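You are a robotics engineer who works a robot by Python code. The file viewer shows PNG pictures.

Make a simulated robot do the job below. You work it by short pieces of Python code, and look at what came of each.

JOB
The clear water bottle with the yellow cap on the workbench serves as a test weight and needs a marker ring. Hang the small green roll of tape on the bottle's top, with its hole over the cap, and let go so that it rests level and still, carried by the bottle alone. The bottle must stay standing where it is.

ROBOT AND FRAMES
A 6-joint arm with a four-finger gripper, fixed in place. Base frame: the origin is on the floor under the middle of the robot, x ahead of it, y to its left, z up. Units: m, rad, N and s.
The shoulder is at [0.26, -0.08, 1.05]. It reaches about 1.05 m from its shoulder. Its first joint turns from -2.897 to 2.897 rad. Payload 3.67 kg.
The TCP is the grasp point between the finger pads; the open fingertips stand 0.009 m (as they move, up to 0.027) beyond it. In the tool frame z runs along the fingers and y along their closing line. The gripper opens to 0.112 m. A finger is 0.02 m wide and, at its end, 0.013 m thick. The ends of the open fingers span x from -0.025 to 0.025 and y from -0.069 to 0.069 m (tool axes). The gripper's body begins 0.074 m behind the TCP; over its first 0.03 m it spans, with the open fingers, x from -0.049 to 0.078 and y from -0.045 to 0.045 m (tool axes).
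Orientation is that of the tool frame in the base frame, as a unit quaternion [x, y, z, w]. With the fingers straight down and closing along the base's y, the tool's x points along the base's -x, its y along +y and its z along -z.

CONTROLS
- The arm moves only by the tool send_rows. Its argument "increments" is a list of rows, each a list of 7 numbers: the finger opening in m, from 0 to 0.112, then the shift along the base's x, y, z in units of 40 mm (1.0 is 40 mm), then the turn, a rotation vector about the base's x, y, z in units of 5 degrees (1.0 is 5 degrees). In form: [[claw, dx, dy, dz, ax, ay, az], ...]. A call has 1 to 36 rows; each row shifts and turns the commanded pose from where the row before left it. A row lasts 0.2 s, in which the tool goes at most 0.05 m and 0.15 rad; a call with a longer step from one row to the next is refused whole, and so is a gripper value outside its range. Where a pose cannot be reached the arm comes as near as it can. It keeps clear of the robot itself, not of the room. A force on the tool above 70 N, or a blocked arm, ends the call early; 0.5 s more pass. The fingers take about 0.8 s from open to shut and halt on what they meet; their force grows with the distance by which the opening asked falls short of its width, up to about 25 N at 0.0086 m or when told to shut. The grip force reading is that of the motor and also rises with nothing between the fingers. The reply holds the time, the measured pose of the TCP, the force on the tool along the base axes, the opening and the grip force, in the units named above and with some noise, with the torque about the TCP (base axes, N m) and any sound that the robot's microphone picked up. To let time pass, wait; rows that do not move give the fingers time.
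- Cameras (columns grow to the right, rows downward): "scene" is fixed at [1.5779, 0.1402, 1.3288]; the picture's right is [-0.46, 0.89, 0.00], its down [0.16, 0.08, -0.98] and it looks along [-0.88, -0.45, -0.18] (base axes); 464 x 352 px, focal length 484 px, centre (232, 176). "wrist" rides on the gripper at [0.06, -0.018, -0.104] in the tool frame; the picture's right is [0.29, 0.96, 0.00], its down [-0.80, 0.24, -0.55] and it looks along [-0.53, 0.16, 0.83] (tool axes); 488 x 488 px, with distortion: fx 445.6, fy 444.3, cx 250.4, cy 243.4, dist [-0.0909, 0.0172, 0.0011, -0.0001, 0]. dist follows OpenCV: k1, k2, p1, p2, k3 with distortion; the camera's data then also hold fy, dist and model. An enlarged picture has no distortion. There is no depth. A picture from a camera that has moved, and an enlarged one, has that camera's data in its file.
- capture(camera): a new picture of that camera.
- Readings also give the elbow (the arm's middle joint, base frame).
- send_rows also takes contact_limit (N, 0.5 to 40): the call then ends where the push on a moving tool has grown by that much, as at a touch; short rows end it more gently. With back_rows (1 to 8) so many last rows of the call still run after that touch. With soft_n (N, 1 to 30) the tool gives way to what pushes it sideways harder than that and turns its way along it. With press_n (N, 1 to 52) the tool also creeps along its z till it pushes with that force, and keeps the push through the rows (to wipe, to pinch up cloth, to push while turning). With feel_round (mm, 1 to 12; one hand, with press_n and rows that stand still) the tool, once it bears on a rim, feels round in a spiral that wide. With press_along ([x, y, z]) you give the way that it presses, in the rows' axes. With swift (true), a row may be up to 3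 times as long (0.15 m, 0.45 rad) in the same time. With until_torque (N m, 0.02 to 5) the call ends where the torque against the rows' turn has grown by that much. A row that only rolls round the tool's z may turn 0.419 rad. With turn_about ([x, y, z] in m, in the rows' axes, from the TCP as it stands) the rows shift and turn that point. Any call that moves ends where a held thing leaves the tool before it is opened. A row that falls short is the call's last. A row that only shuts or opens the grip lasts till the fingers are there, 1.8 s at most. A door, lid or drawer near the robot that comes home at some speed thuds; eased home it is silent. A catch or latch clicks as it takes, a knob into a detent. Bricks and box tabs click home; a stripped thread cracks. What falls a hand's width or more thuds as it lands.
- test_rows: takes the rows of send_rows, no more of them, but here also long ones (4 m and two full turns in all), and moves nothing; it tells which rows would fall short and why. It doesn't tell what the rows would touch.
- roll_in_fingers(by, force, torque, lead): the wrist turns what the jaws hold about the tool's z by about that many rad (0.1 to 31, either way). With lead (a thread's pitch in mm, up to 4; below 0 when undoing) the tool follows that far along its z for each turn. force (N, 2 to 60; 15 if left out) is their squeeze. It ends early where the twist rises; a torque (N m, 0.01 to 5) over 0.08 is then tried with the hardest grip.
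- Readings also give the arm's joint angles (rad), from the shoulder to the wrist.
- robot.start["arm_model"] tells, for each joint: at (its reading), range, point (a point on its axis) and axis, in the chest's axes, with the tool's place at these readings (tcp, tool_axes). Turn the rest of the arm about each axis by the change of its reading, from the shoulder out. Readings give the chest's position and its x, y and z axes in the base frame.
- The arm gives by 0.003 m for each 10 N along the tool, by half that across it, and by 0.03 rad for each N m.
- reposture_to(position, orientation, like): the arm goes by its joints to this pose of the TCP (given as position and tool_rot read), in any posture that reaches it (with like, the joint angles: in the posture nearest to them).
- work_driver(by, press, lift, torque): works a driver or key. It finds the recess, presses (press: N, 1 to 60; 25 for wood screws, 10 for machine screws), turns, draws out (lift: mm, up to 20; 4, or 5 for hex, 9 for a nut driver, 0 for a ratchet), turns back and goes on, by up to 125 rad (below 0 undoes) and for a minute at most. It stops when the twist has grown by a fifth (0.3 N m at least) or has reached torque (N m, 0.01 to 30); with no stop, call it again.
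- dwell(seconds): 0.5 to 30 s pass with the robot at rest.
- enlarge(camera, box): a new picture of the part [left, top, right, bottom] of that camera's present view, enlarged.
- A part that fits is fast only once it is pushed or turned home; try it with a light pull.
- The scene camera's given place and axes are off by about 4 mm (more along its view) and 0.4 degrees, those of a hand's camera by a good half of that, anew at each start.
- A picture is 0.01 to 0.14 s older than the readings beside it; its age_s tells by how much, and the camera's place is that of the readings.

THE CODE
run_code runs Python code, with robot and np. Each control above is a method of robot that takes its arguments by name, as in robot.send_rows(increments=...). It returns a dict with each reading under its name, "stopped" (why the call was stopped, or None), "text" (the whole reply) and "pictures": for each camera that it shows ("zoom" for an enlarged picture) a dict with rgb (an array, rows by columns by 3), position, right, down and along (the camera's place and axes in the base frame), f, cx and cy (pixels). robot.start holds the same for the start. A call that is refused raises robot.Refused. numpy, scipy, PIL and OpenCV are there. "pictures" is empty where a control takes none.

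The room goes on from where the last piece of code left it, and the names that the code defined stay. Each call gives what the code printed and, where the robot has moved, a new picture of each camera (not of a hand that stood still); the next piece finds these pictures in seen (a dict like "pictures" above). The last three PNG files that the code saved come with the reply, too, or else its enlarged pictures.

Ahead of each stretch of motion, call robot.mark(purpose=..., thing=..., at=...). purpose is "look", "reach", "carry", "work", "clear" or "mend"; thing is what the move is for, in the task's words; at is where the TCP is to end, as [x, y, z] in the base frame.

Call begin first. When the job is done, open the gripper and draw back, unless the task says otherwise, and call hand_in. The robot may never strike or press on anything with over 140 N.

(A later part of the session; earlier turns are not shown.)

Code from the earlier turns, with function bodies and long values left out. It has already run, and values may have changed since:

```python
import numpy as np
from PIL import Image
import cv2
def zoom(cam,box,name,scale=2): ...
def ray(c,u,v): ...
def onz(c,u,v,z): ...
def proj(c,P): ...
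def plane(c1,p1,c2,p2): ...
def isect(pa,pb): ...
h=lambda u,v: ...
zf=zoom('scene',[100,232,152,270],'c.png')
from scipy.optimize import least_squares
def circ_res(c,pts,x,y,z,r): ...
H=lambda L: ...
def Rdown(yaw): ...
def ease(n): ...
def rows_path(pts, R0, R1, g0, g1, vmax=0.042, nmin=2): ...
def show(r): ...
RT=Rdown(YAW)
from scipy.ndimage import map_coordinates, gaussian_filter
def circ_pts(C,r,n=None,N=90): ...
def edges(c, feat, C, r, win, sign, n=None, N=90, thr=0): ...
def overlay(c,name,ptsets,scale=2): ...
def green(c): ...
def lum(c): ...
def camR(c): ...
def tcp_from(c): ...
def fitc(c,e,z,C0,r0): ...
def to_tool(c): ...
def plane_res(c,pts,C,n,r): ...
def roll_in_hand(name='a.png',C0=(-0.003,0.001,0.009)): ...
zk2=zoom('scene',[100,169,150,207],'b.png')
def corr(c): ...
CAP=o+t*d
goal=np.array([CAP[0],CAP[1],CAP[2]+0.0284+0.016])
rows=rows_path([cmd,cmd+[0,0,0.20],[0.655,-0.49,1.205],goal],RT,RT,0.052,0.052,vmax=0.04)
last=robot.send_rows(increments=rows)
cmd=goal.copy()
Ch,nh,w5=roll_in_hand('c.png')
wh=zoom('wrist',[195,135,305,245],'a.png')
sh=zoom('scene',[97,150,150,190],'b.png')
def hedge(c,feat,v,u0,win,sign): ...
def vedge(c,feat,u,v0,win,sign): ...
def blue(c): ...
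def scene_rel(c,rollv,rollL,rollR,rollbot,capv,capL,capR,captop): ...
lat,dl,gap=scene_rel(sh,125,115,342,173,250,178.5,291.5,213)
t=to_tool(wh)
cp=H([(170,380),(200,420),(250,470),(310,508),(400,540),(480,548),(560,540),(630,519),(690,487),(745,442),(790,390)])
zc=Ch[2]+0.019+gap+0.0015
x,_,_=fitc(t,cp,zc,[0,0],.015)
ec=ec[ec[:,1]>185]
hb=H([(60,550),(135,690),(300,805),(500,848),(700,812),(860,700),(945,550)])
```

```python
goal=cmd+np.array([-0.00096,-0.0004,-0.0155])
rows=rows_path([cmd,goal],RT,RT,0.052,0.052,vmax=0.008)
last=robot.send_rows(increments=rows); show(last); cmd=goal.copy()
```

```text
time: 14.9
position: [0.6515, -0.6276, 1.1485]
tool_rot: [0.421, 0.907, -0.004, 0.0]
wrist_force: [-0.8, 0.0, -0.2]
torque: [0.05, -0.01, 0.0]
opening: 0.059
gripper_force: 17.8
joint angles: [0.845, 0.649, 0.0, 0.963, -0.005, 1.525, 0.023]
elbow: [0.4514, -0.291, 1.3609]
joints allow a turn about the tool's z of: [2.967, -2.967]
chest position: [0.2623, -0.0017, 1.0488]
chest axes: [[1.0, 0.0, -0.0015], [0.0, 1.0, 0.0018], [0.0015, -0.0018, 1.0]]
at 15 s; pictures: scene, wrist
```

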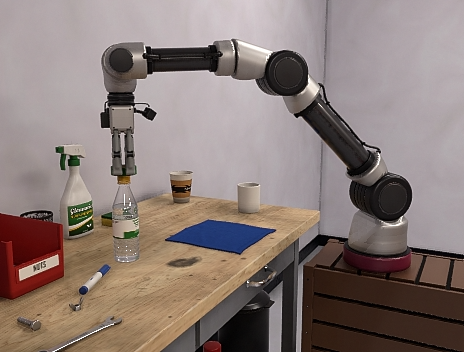

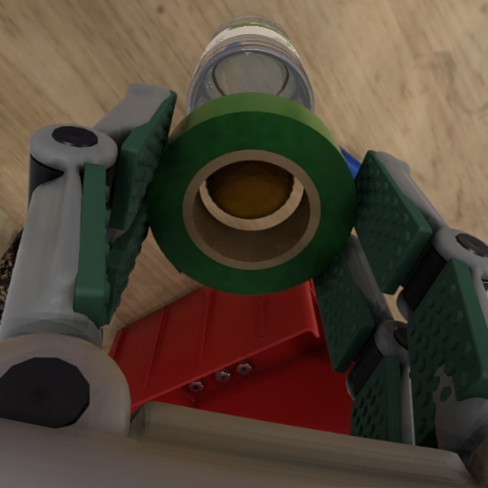

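```python
wh=zoom('wrist',[195,135,305,245],'a.png')
sh=zoom('scene',[97,150,150,190],'b.png')
B=blue(sh); rb=vedge(sh,B,150,222,10,1); print(rb)
print(tcp_from(wh)[0],np.degrees((tcp_from(wh)[1]*RT.inv()).as_rotvec()))
```

```text
a.png {'position': array([ 0.5997, -0.5927,  1.254 ]), 'right': array([ 0.5454,  0.8381, -0.0052]), 'down': array([ 0.6991, -0.4516,  0.5545]), 'along': array([ 0.4624, -0.3061, -0.8322]), 'f': 1956.6, 'cx': 245.7, 'cy': 480.9, 'age_s': 0.028} (488, 488, 3)
b.png {'position': array([1.5779, 0.1402, 1.3288]), 'right': array([-0.4551,  0.8904,  0.    ]), 'down': array([ 0.1628,  0.0832, -0.9831]), 'along': array([-0.8754, -0.4474, -0.1829]), 'f': 4233.4, 'cx': 1181.9, 'cy': 228.5, 'age_s': 0.028} (352, 464, 3)
227.8
[ 0.65180145 -0.62723702  1.14992006] [-0.11892781  0.1661695   0.07834954]
at 15 s; pictures: a.png, b.png
```

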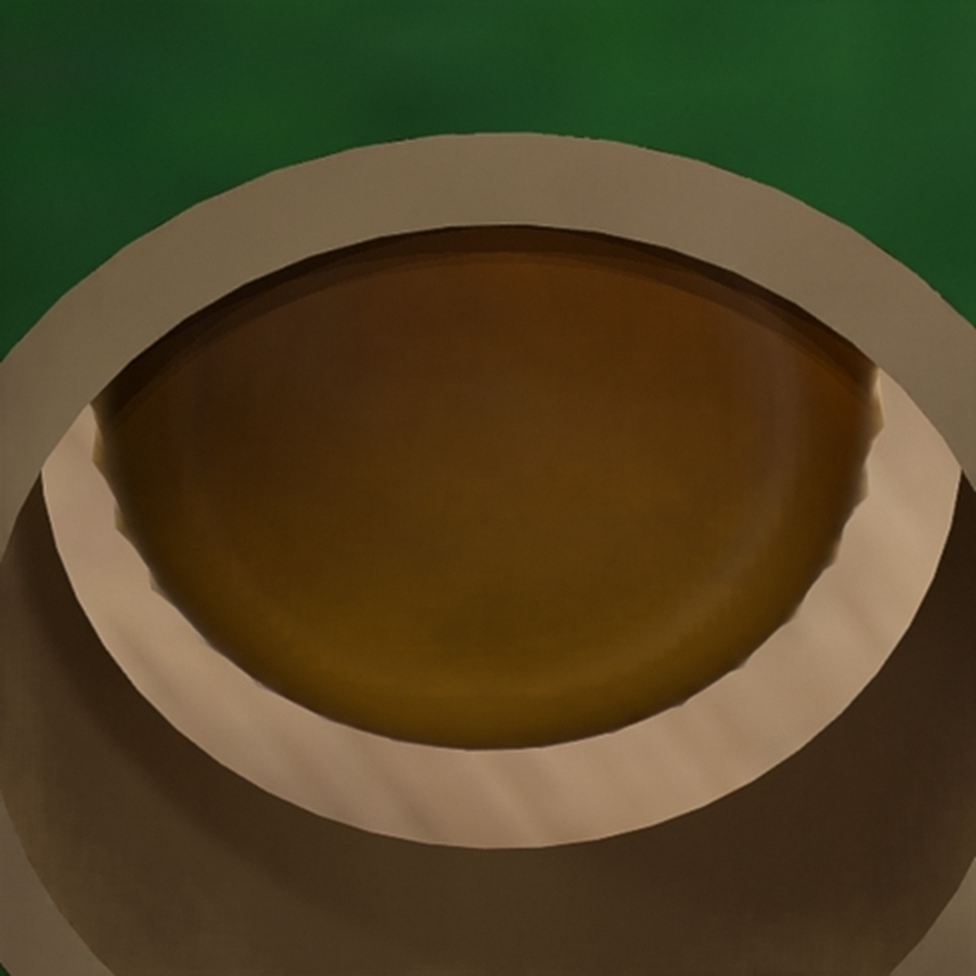

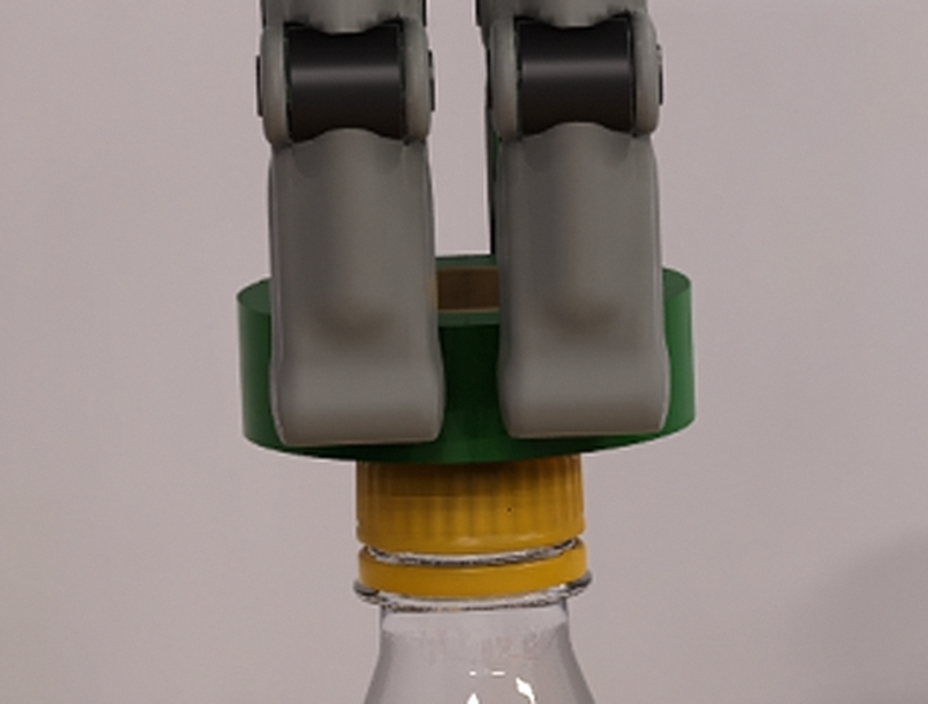

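```python
sh1=sh
c=corr(sh); B=blue(c); hd=CAP[:2]-c['position'][:2]; D=np.linalg.norm(hd); hd/=D
def Pm(c,u,v,off=0):
    o,d=ray(c,u,v); Q=o+d*(D+off)/(d[:2]@hd); return np.array([(Q[:2]-CAP[:2])@lat,Q[2]])
def width(c,v,L,R,win=4,s=1):
    B=blue(c); a=Pm(c,hedge(c,B,v,L,win,-s),v); b=Pm(c,hedge(c,B,v,R,win,s),v); return (a+b)/2,(b-a)[0]
print('roll',width(c,182,120,347)); print('cap',width(c,252,178.5,291.5))
zb=Pm(c,234,vedge(c,B,234,231,4,1),-0.0308)[1] ; print('roll bottom by shift',1.13738-(vedge(c,B,150,227,5,1)-170.5)/3.5e3, zb)
t=to_tool(wh); gap=0.0184-0.0157; zc=Ch[2]+0.019+gap+0.0015
ec=edges(t,blue(wh),[-0.0029,0.001,zc],0.015,0.0012,+1,N=240,thr=5); ec=ec[ec[:,1]>215]
for dz in (-0.001,0,0.001): print(dz,fitc(t,ec,zc+dz,[-.003,.001],.015))
overlay(wh,'a.png',[ec])
# bottle profile from the earlier enlargement
k=corr(zk2); Lm=zk2['rgb'].astype(float).mean(2)
for v,L,R in ((85,160.5,281.5),(132,159,285.5),(152,174,273),(185,167,282),(205,159,291),(225,151,301),(245,143,310),(265,135,319)):
    a=Pm(k,hedge(k,Lm,v,L,5,-1),v); b=Pm(k,hedge(k,Lm,v,R,5,1),v); print(v,((a+b)/2).round(4),((b-a)[0]/2).round(4))
```

```text
roll (array([2.47053620e-04, 1.13000483e+00]), np.float64(0.062231796866652846))
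cap (array([-2.45903066e-04,  1.11000423e+00]), np.float64(0.031316722118811965))
roll bottom by shift 1.1210085714285716 1.1221320122229335
-0.001 (array([-0.00286934,  0.00057173,  0.01485735]), np.float64(3.7791025936918105e-05), 115)
0 (array([-0.00333287,  0.00070876,  0.01496655]), np.float64(3.807648679509702e-05), 115)
0.001 (array([-0.0037964 ,  0.00084579,  0.01507574]), np.float64(3.836185400909152e-05), 115)
85 [-4.0000e-04  1.1113e+00] 0.0156
132 [-6.0000e-04  1.0985e+00] 0.0161
152 [-4.0000e-04  1.0931e+00] 0.013
185 [-1.000e-04  1.084e+00] 0.015
205 [-1.0000e-04  1.0786e+00] 0.017
225 [-1.0000e-04  1.0731e+00] 0.0191
245 [0.     1.0676] 0.0212
265 [-1.0000e-04  1.0621e+00] 0.0233
at 15 s; pictures: a.png
```

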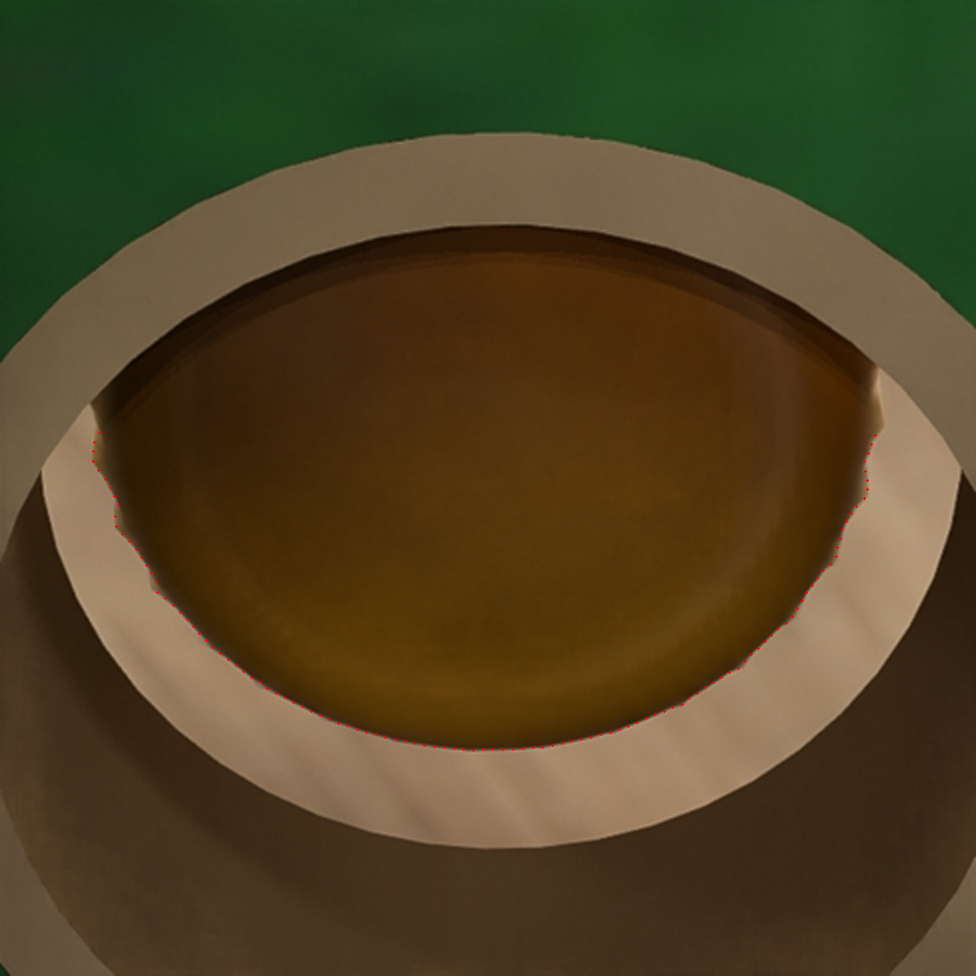

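```python
steps=[1,1.5]+[3]*12+[2,1.5,1,1,1,1]
rows=[[0.052,0,0,-s/40,0,0,0] for s in steps]
for i in (0,1):
    rows[i][1]=-0.13/2/40; rows[i][2]=-0.70/2/40
robot.mark(purpose='carry',thing="small green roll of tape onto the bottle's top",at=[0.6512,-0.6288,1.105])
last=robot.send_rows(increments=rows,contact_limit=2.5); show(last); print(last['stopped'])
sh=zoom('scene',[97,160,150,200],'b.png')
Ch2,nh2,w6=roll_in_hand('c.png')
```

```text
time: 19.4
position: [0.6507, -0.6284, 1.1023]
tool_rot: [0.421, 0.907, -0.004, 0.0]
wrist_force: [0.4, 0.9, 0.3]
torque: [-0.01, -0.01, -0.01]
opening: 0.059
gripper_force: 17.0
joint angles: [0.846, 0.651, 0.0, 1.082, -0.005, 1.405, 0.021]
elbow: [0.4504, -0.296, 1.3655]
joints allow a turn about the tool's z of: [2.967, -2.967]
chest position: [0.2623, -0.0016, 1.0488]
chest axes: [[1.0, 0.0, -0.0015], [0.0, 1.0, 0.0017], [0.0015, -0.0017, 1.0]]
None
b.png {'position': array([1.5779, 0.1402, 1.3288]), 'right': array([-0.4551,  0.8904,  0.    ]), 'down': array([ 0.1628,  0.0832, -0.9831]), 'along': array([-0.8754, -0.4474, -0.1829]), 'f': 4233.4, 'cx': 1181.9, 'cy': 141.0, 'age_s': 0.031} (352, 464, 3)
roll top centre mm [-2.81  1.2   9.57] tilt deg [-0.1   0.06] r [17.27 30.83] res 2.0817199149959775e-05
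at 19 s; pictures: scene, wrist, b.png, c.png
```

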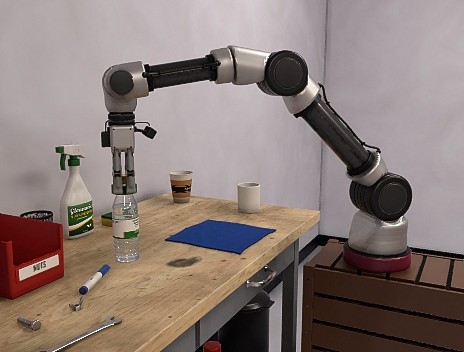

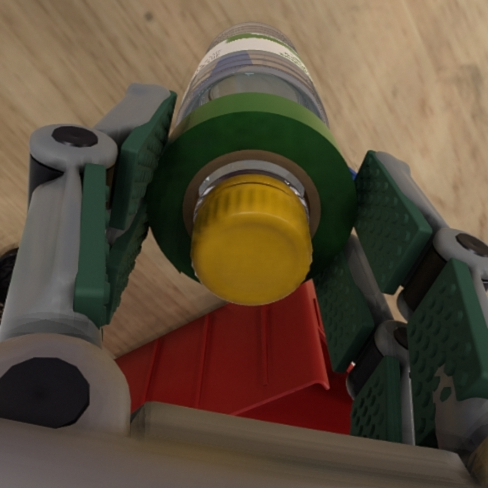

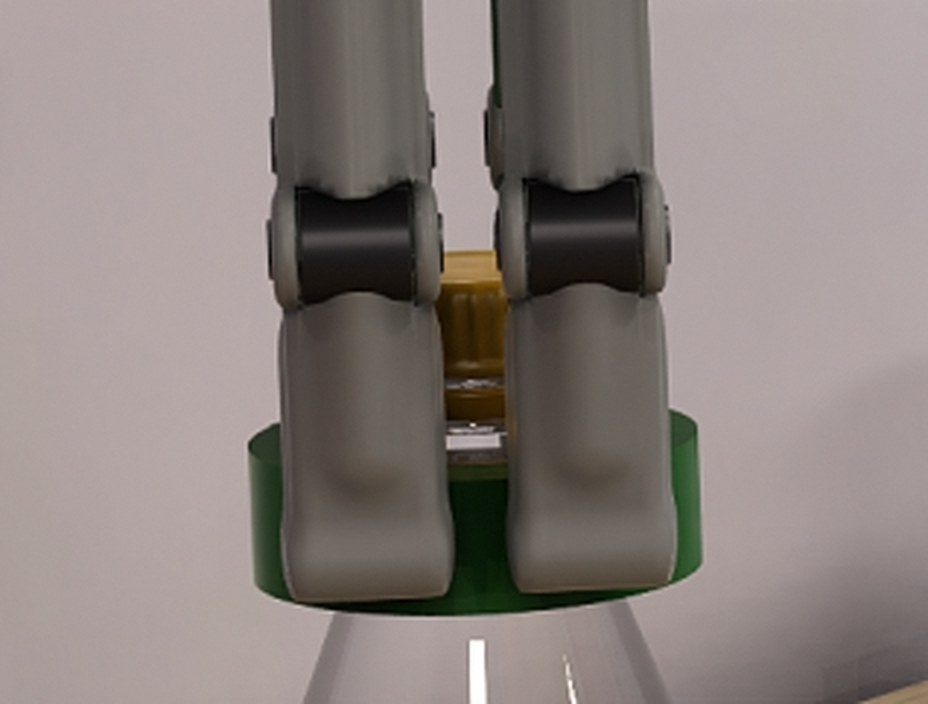

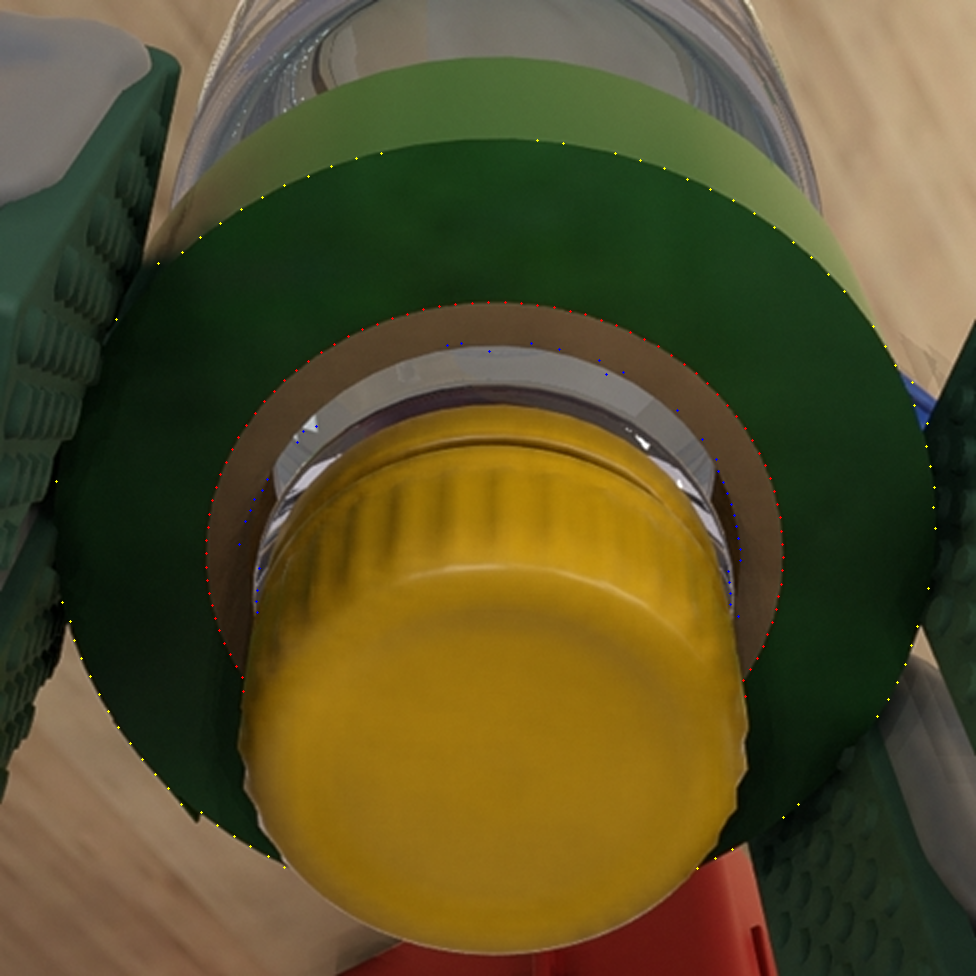

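```python
rows=[[0.052,0,0,-0.7/40,0,0,0] for _ in range(14)]
last=robot.send_rows(increments=rows,contact_limit=2.0); show(last); print(last['stopped'])
sh=zoom('scene',[97,160,150,200],'b.png')
Ch2,nh2,w6=roll_in_hand('c.png')
```

```text
time: 20.4
position: [0.6509, -0.6282, 1.1023]
tool_rot: [0.421, 0.907, -0.004, 0.0]
wrist_force: [0.1, 0.7, 1.0]
torque: [0.03, 0.01, 0.01]
opening: 0.059
gripper_force: 17.0
joint angles: [0.846, 0.651, 0.0, 1.082, -0.005, 1.407, 0.023]
elbow: [0.4504, -0.296, 1.3655]
joints allow a turn about the tool's z of: [2.967, -2.967]
chest position: [0.2623, -0.0017, 1.0488]
chest axes: [[1.0, 0.0, -0.0015], [0.0, 1.0, 0.0018], [0.0015, -0.0018, 1.0]]
stopped in row 3: the force on the tool changed by as much as was asked; the commanded pose now lies on the row's line, as far along as the tool got
stopped in row 3: the force on the tool changed by as much as was asked; the commanded pose now lies on the row's line, as far along as the tool got
b.png {'position': array([1.5779, 0.1402, 1.3288]), 'right': array([-0.4551,  0.8904,  0.    ]), 'down': array([ 0.1628,  0.0832, -0.9831]), 'along': array([-0.8754, -0.4474, -0.1829]), 'f': 4233.4, 'cx': 1181.9, 'cy': 141.0, 'age_s': 0.048} (352, 464, 3)
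roll top centre mm [-2.82  1.21  9.58] tilt deg [-0.1   0.04] r [17.26 30.83] res 2.3054392696141013e-05
at 21 s; pictures: scene, wrist, b.png, c.png
```

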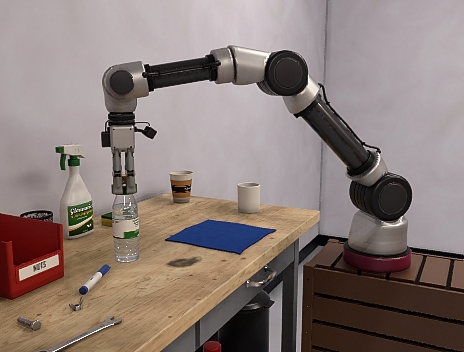

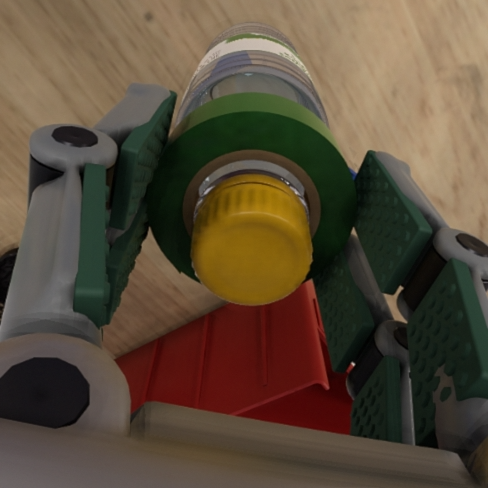

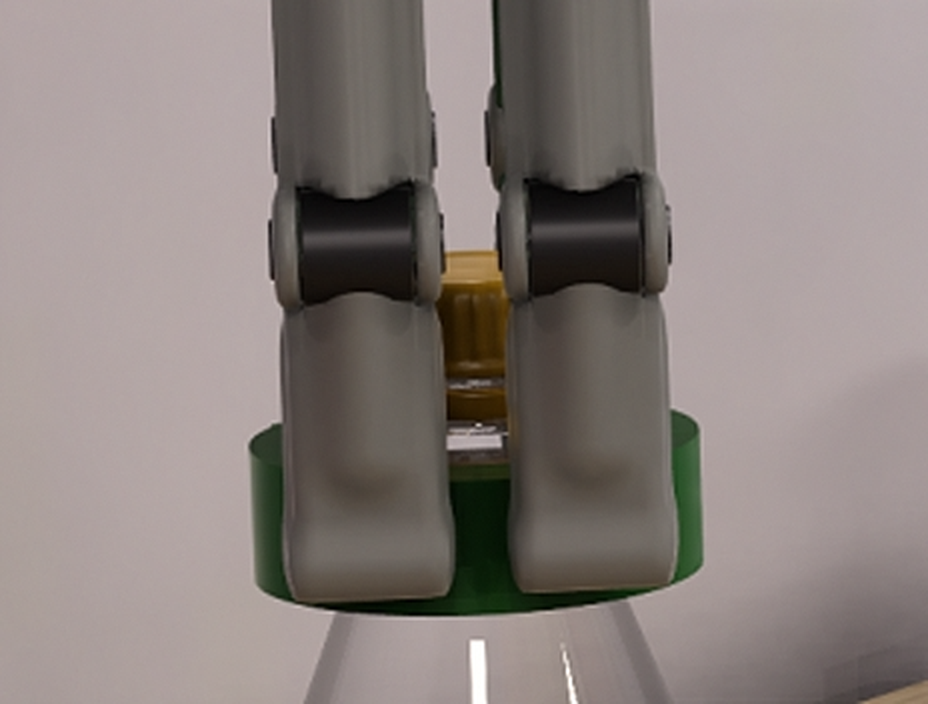

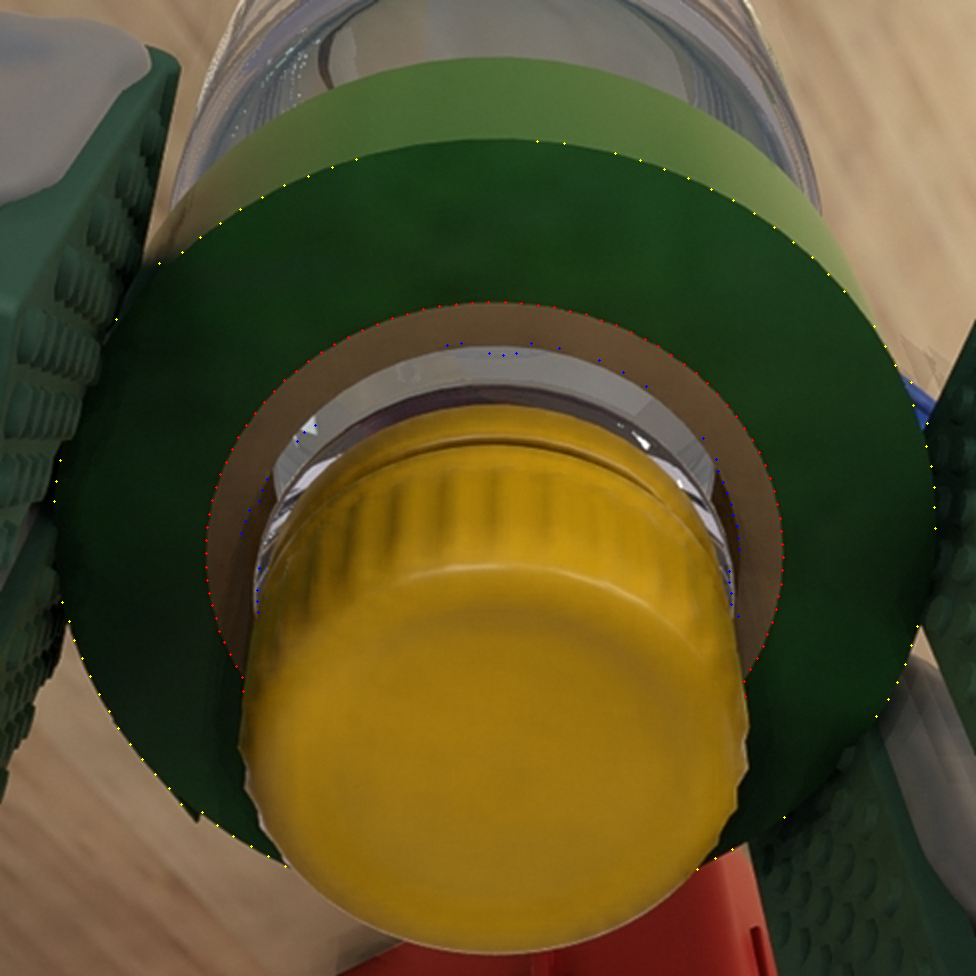

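```python
p=np.array(last['position']); goal=p+[0,0,0.12]
robot.mark(purpose='clear',thing='small green roll of tape',at=goal.round(3).tolist())
r=robot.send_rows(increments=[[0.066,0,0,0,0,0,0],[0.090,0,0,0,0,0,0]]); show(r)
if r['opening']>0.08 and not r['stopped']:
    last=robot.send_rows(increments=rows_path([p,goal],RT,RT,0.090,0.100,vmax=0.03)); show(last)
sa=zoom('scene',[97,165,150,205],'a.png')
sb=zoom('scene',[100,232,152,270],'b.png')
wa=zoom('wrist',[160,0,330,170],'c.png')
```

```text
time: 21.9
position: [0.6507, -0.6286, 1.1022]
tool_rot: [0.421, 0.907, -0.002, -0.001]
wrist_force: [-1.1, -0.2, 0.3]
mean force: [0.11, 0.17, 0.17]
torque: [-0.02, -0.02, 0.02]
opening: 0.09
gripper_force: 0.1
joint angles: [0.846, 0.653, 0.0, 1.079, -0.003, 1.41, 0.021]
elbow: [0.4502, -0.2962, 1.3652]
joints allow a turn about the tool's z of: [2.967, -2.967]
chest position: [0.2623, -0.0017, 1.0488]
chest axes: [[1.0, 0.0, -0.0015], [0.0, 1.0, 0.0018], [0.0015, -0.0018, 1.0]]
time: 23.8
position: [0.6505, -0.6282, 1.2226]
tool_rot: [0.42, 0.907, 0.0, 0.0]
wrist_force: [0.0, 0.3, 0.3]
torque: [0.02, -0.03, 0.02]
opening: 0.0996
gripper_force: 0.0
joint angles: [0.848, 0.707, 0.0, 0.658, -0.002, 1.773, 0.019]
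elbow: [0.4608, -0.3099, 1.3468]
joints allow a turn about the tool's z of: [2.967, -2.967]
chest position: [0.2623, -0.0017, 1.0488]
chest axes: [[1.0, 0.0, -0.0015], [0.0, 1.0, 0.0018], [0.0015, -0.0018, 1.0]]
a.png {'position': array([1.5779, 0.1402, 1.3288]), 'right': array([-0.4551,  0.8904,  0.    ]), 'down': array([ 0.1628,  0.0832, -0.9831]), 'along': array([-0.8754, -0.4474, -0.1829]), 'f': 4233.4, 'cx': 1181.9, 'cy': 97.2, 'age_s': 0.033} (352, 464, 3)
b.png {'position': array([1.5779, 0.1402, 1.3288]), 'right': array([-0.4551,  0.8904,  0.    ]), 'down': array([ 0.1628,  0.0832, -0.9831]), 'along': array([-0.8754, -0.4474, -0.1829]), 'f': 4314.8, 'cx': 1177.8, 'cy': -493.2, 'age_s': 0.033} (352, 464, 3)
c.png {'position': array([ 0.5995, -0.5925,  1.3275]), 'right': array([ 0.5443,  0.8388, -0.0024]), 'down': array([ 0.6997, -0.4524,  0.5531]), 'along': array([ 0.4629, -0.3027, -0.8332]), 'f': 1218.2, 'cx': 259.2, 'cy': 689.8, 'age_s': 0.033} (488, 488, 3)
at 24 s; pictures: scene, wrist, a.png, b.png, c.png
```

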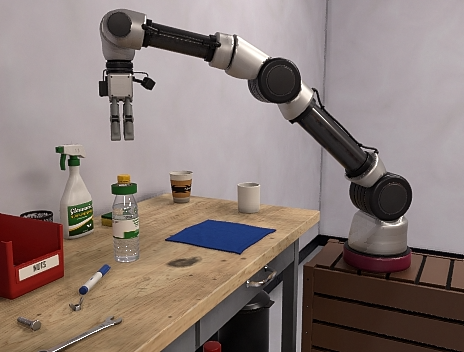

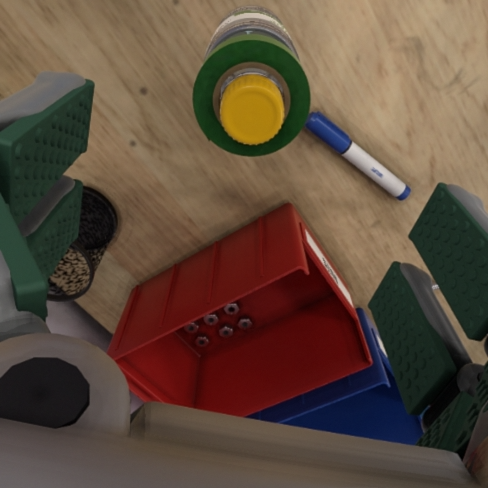

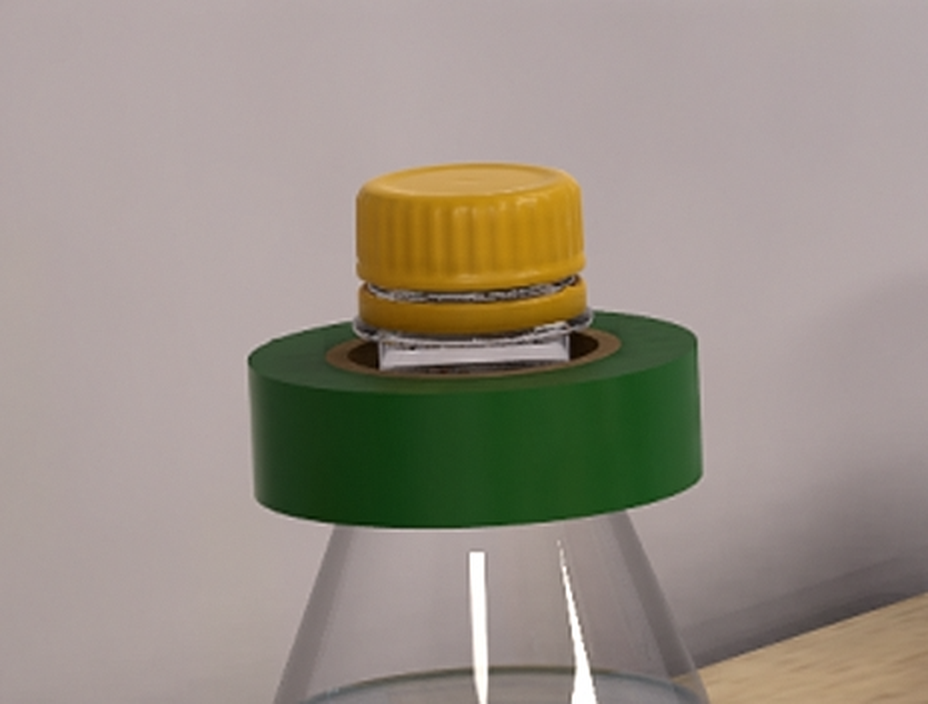

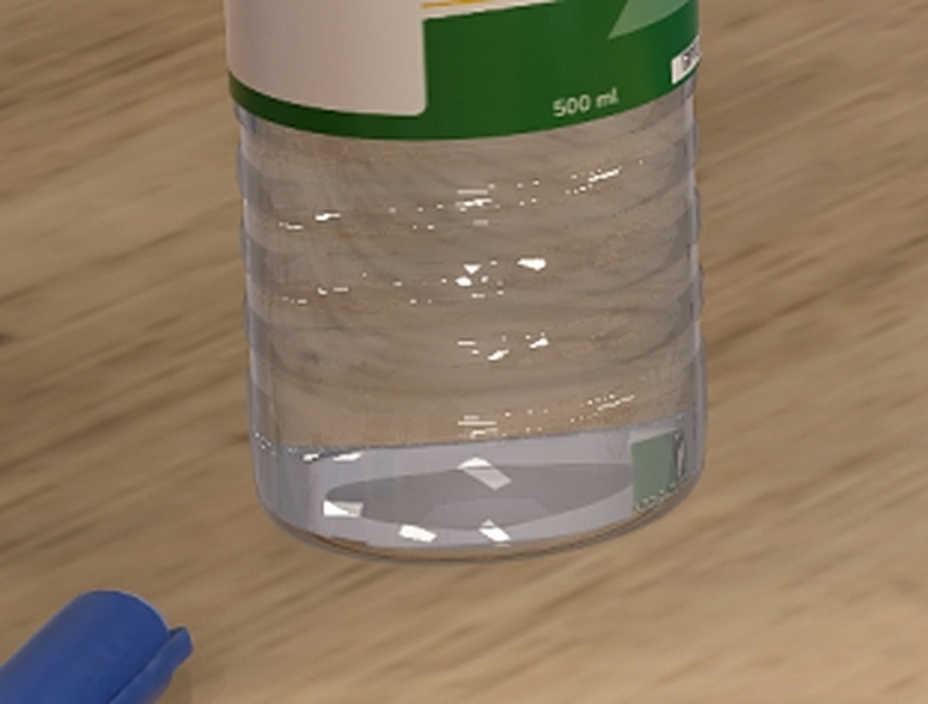

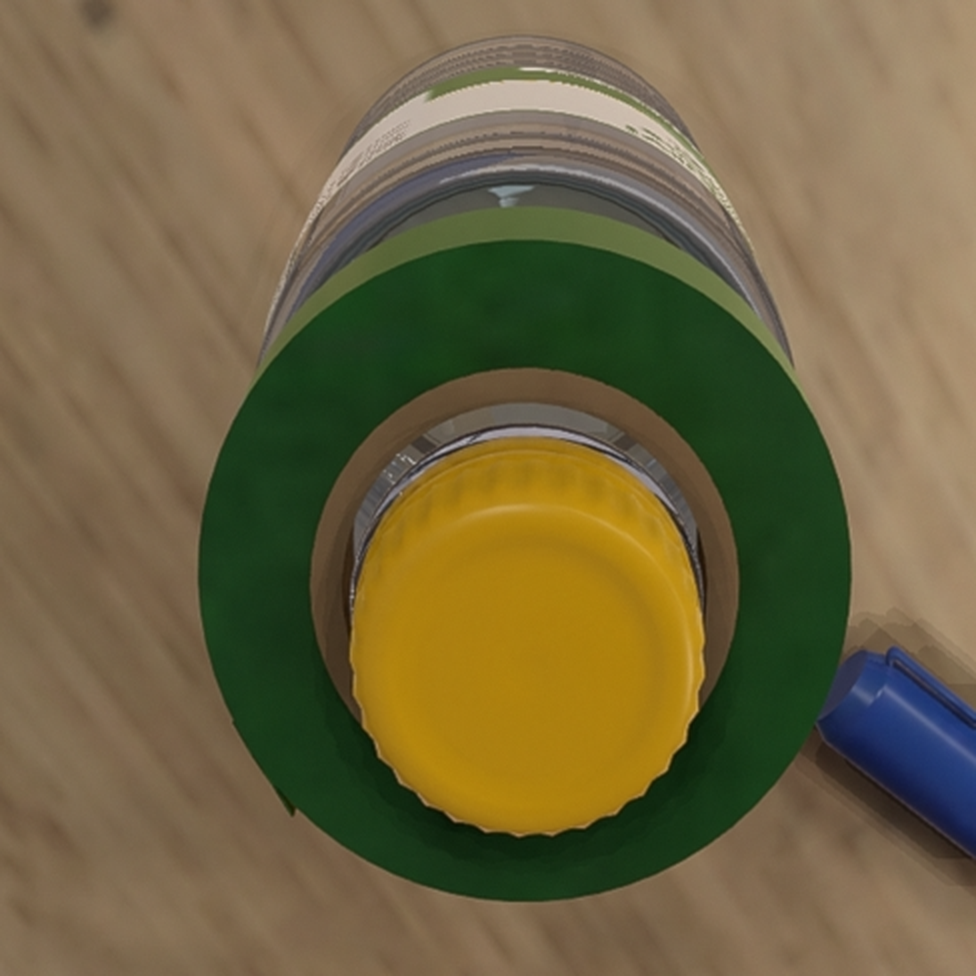

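```python
import time
def tilt(w):
    C=onz(w,262.5,288,1.093); n=np.array([0,0,1.])
    for win in (0.002,0.0008):
        eo=edges(w,-green(w),C,0.0308,win,+1,n,N=180,thr=2)
        def f(p):
            nn=np.array([p[3],p[4],1]);nn/=np.linalg.norm(nn); return plane_res(w,eo,p[:3],nn,0.0308)
        s=least_squares(f,[*C,0,0],loss='cauchy',f_scale=4e-5); C=s.x[:3]; n=np.array([s.x[3],s.x[4],1]); n/=np.linalg.norm(n)
    print(C.round(4),'tilt deg',np.degrees(s.x[3:5]).round(2),len(eo),np.median(np.abs(s.fun)))
tilt(wa); time.sleep(2)
wa2=robot.enlarge(camera='wrist',box=[160,0,330,170])['pictures']['zoom']; tilt(wa2)
sa2=robot.enlarge(camera='scene',box=[97,165,150,205])['pictures']['zoom']
g=lambda c:c['rgb'].astype(np.float32).mean(2)
print('roll shift px',cv2.phaseCorrelate(g(sa),g(sa2))[0],'bottle foot shift px',cv2.phaseCorrelate(g(zf)[:280,100:370].copy(),g(sb)[:280,100:370].copy())[0])
Image.fromarray(np.hstack([robot.start['pictures']['scene']['rgb'],robot.capture(camera='scene')['pictures']['scene']['rgb']])).resize((1856,704),Image.LANCZOS).save('s.png')
```

```text
[ 0.6546 -0.6282  1.0943] tilt deg [ 0.02 -0.32] 179 1.4440746413917765e-05
[ 0.6546 -0.6283  1.0943] tilt deg [ 0.01 -0.34] 179 1.595307573913282e-05
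roll shift px (-0.0054585489611724824, 0.000515213155949823) bottle foot shift px (0.021142137825250984, -0.05401102159899551)
at 24 s; pictures: s.png
```

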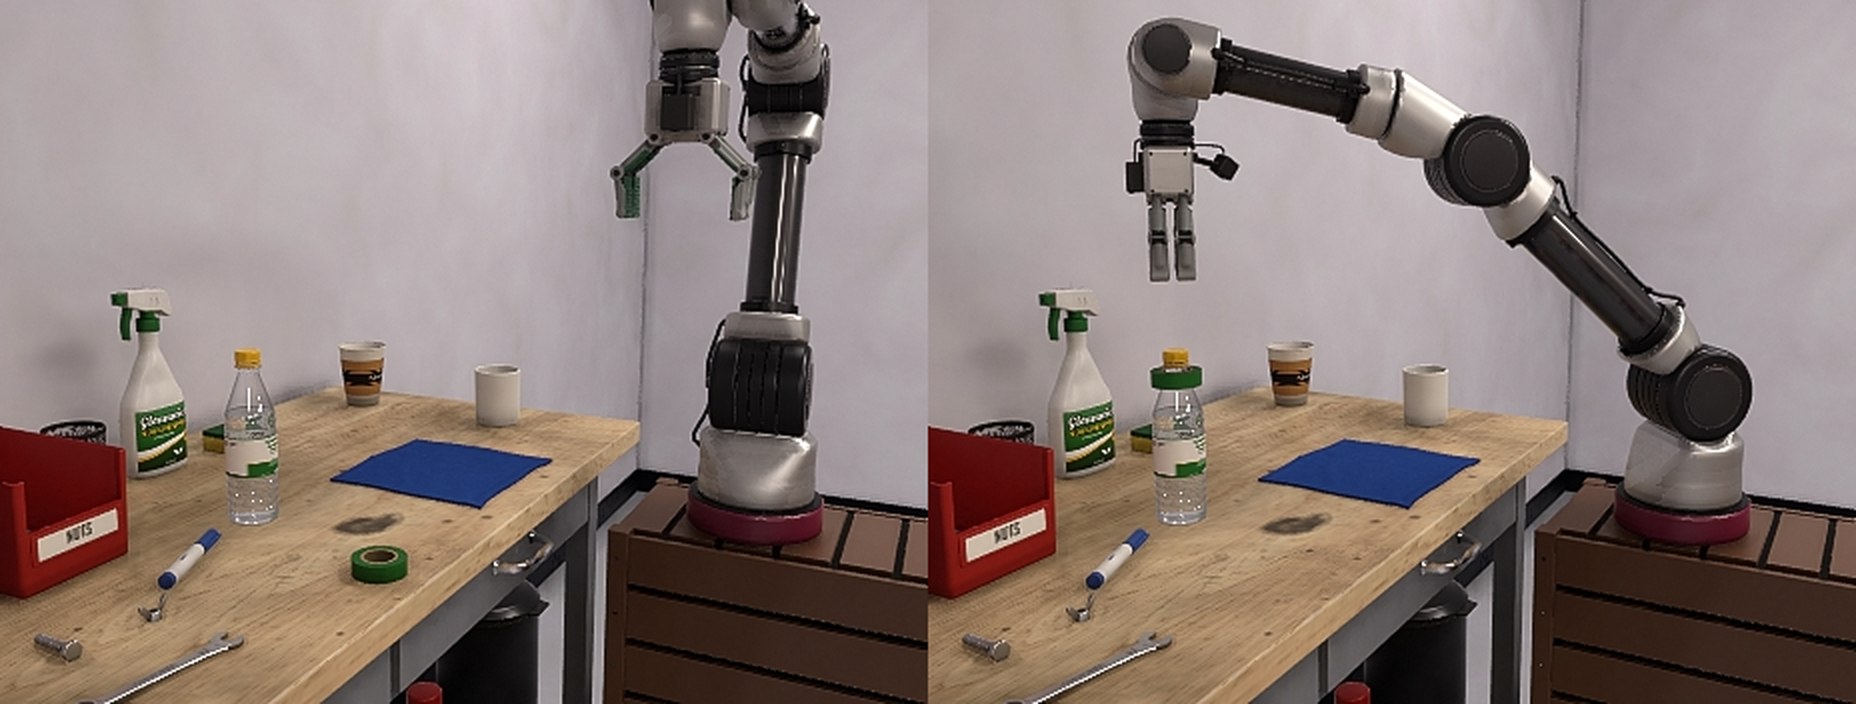

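Request:
hand_in()

```text
Handed in.
```

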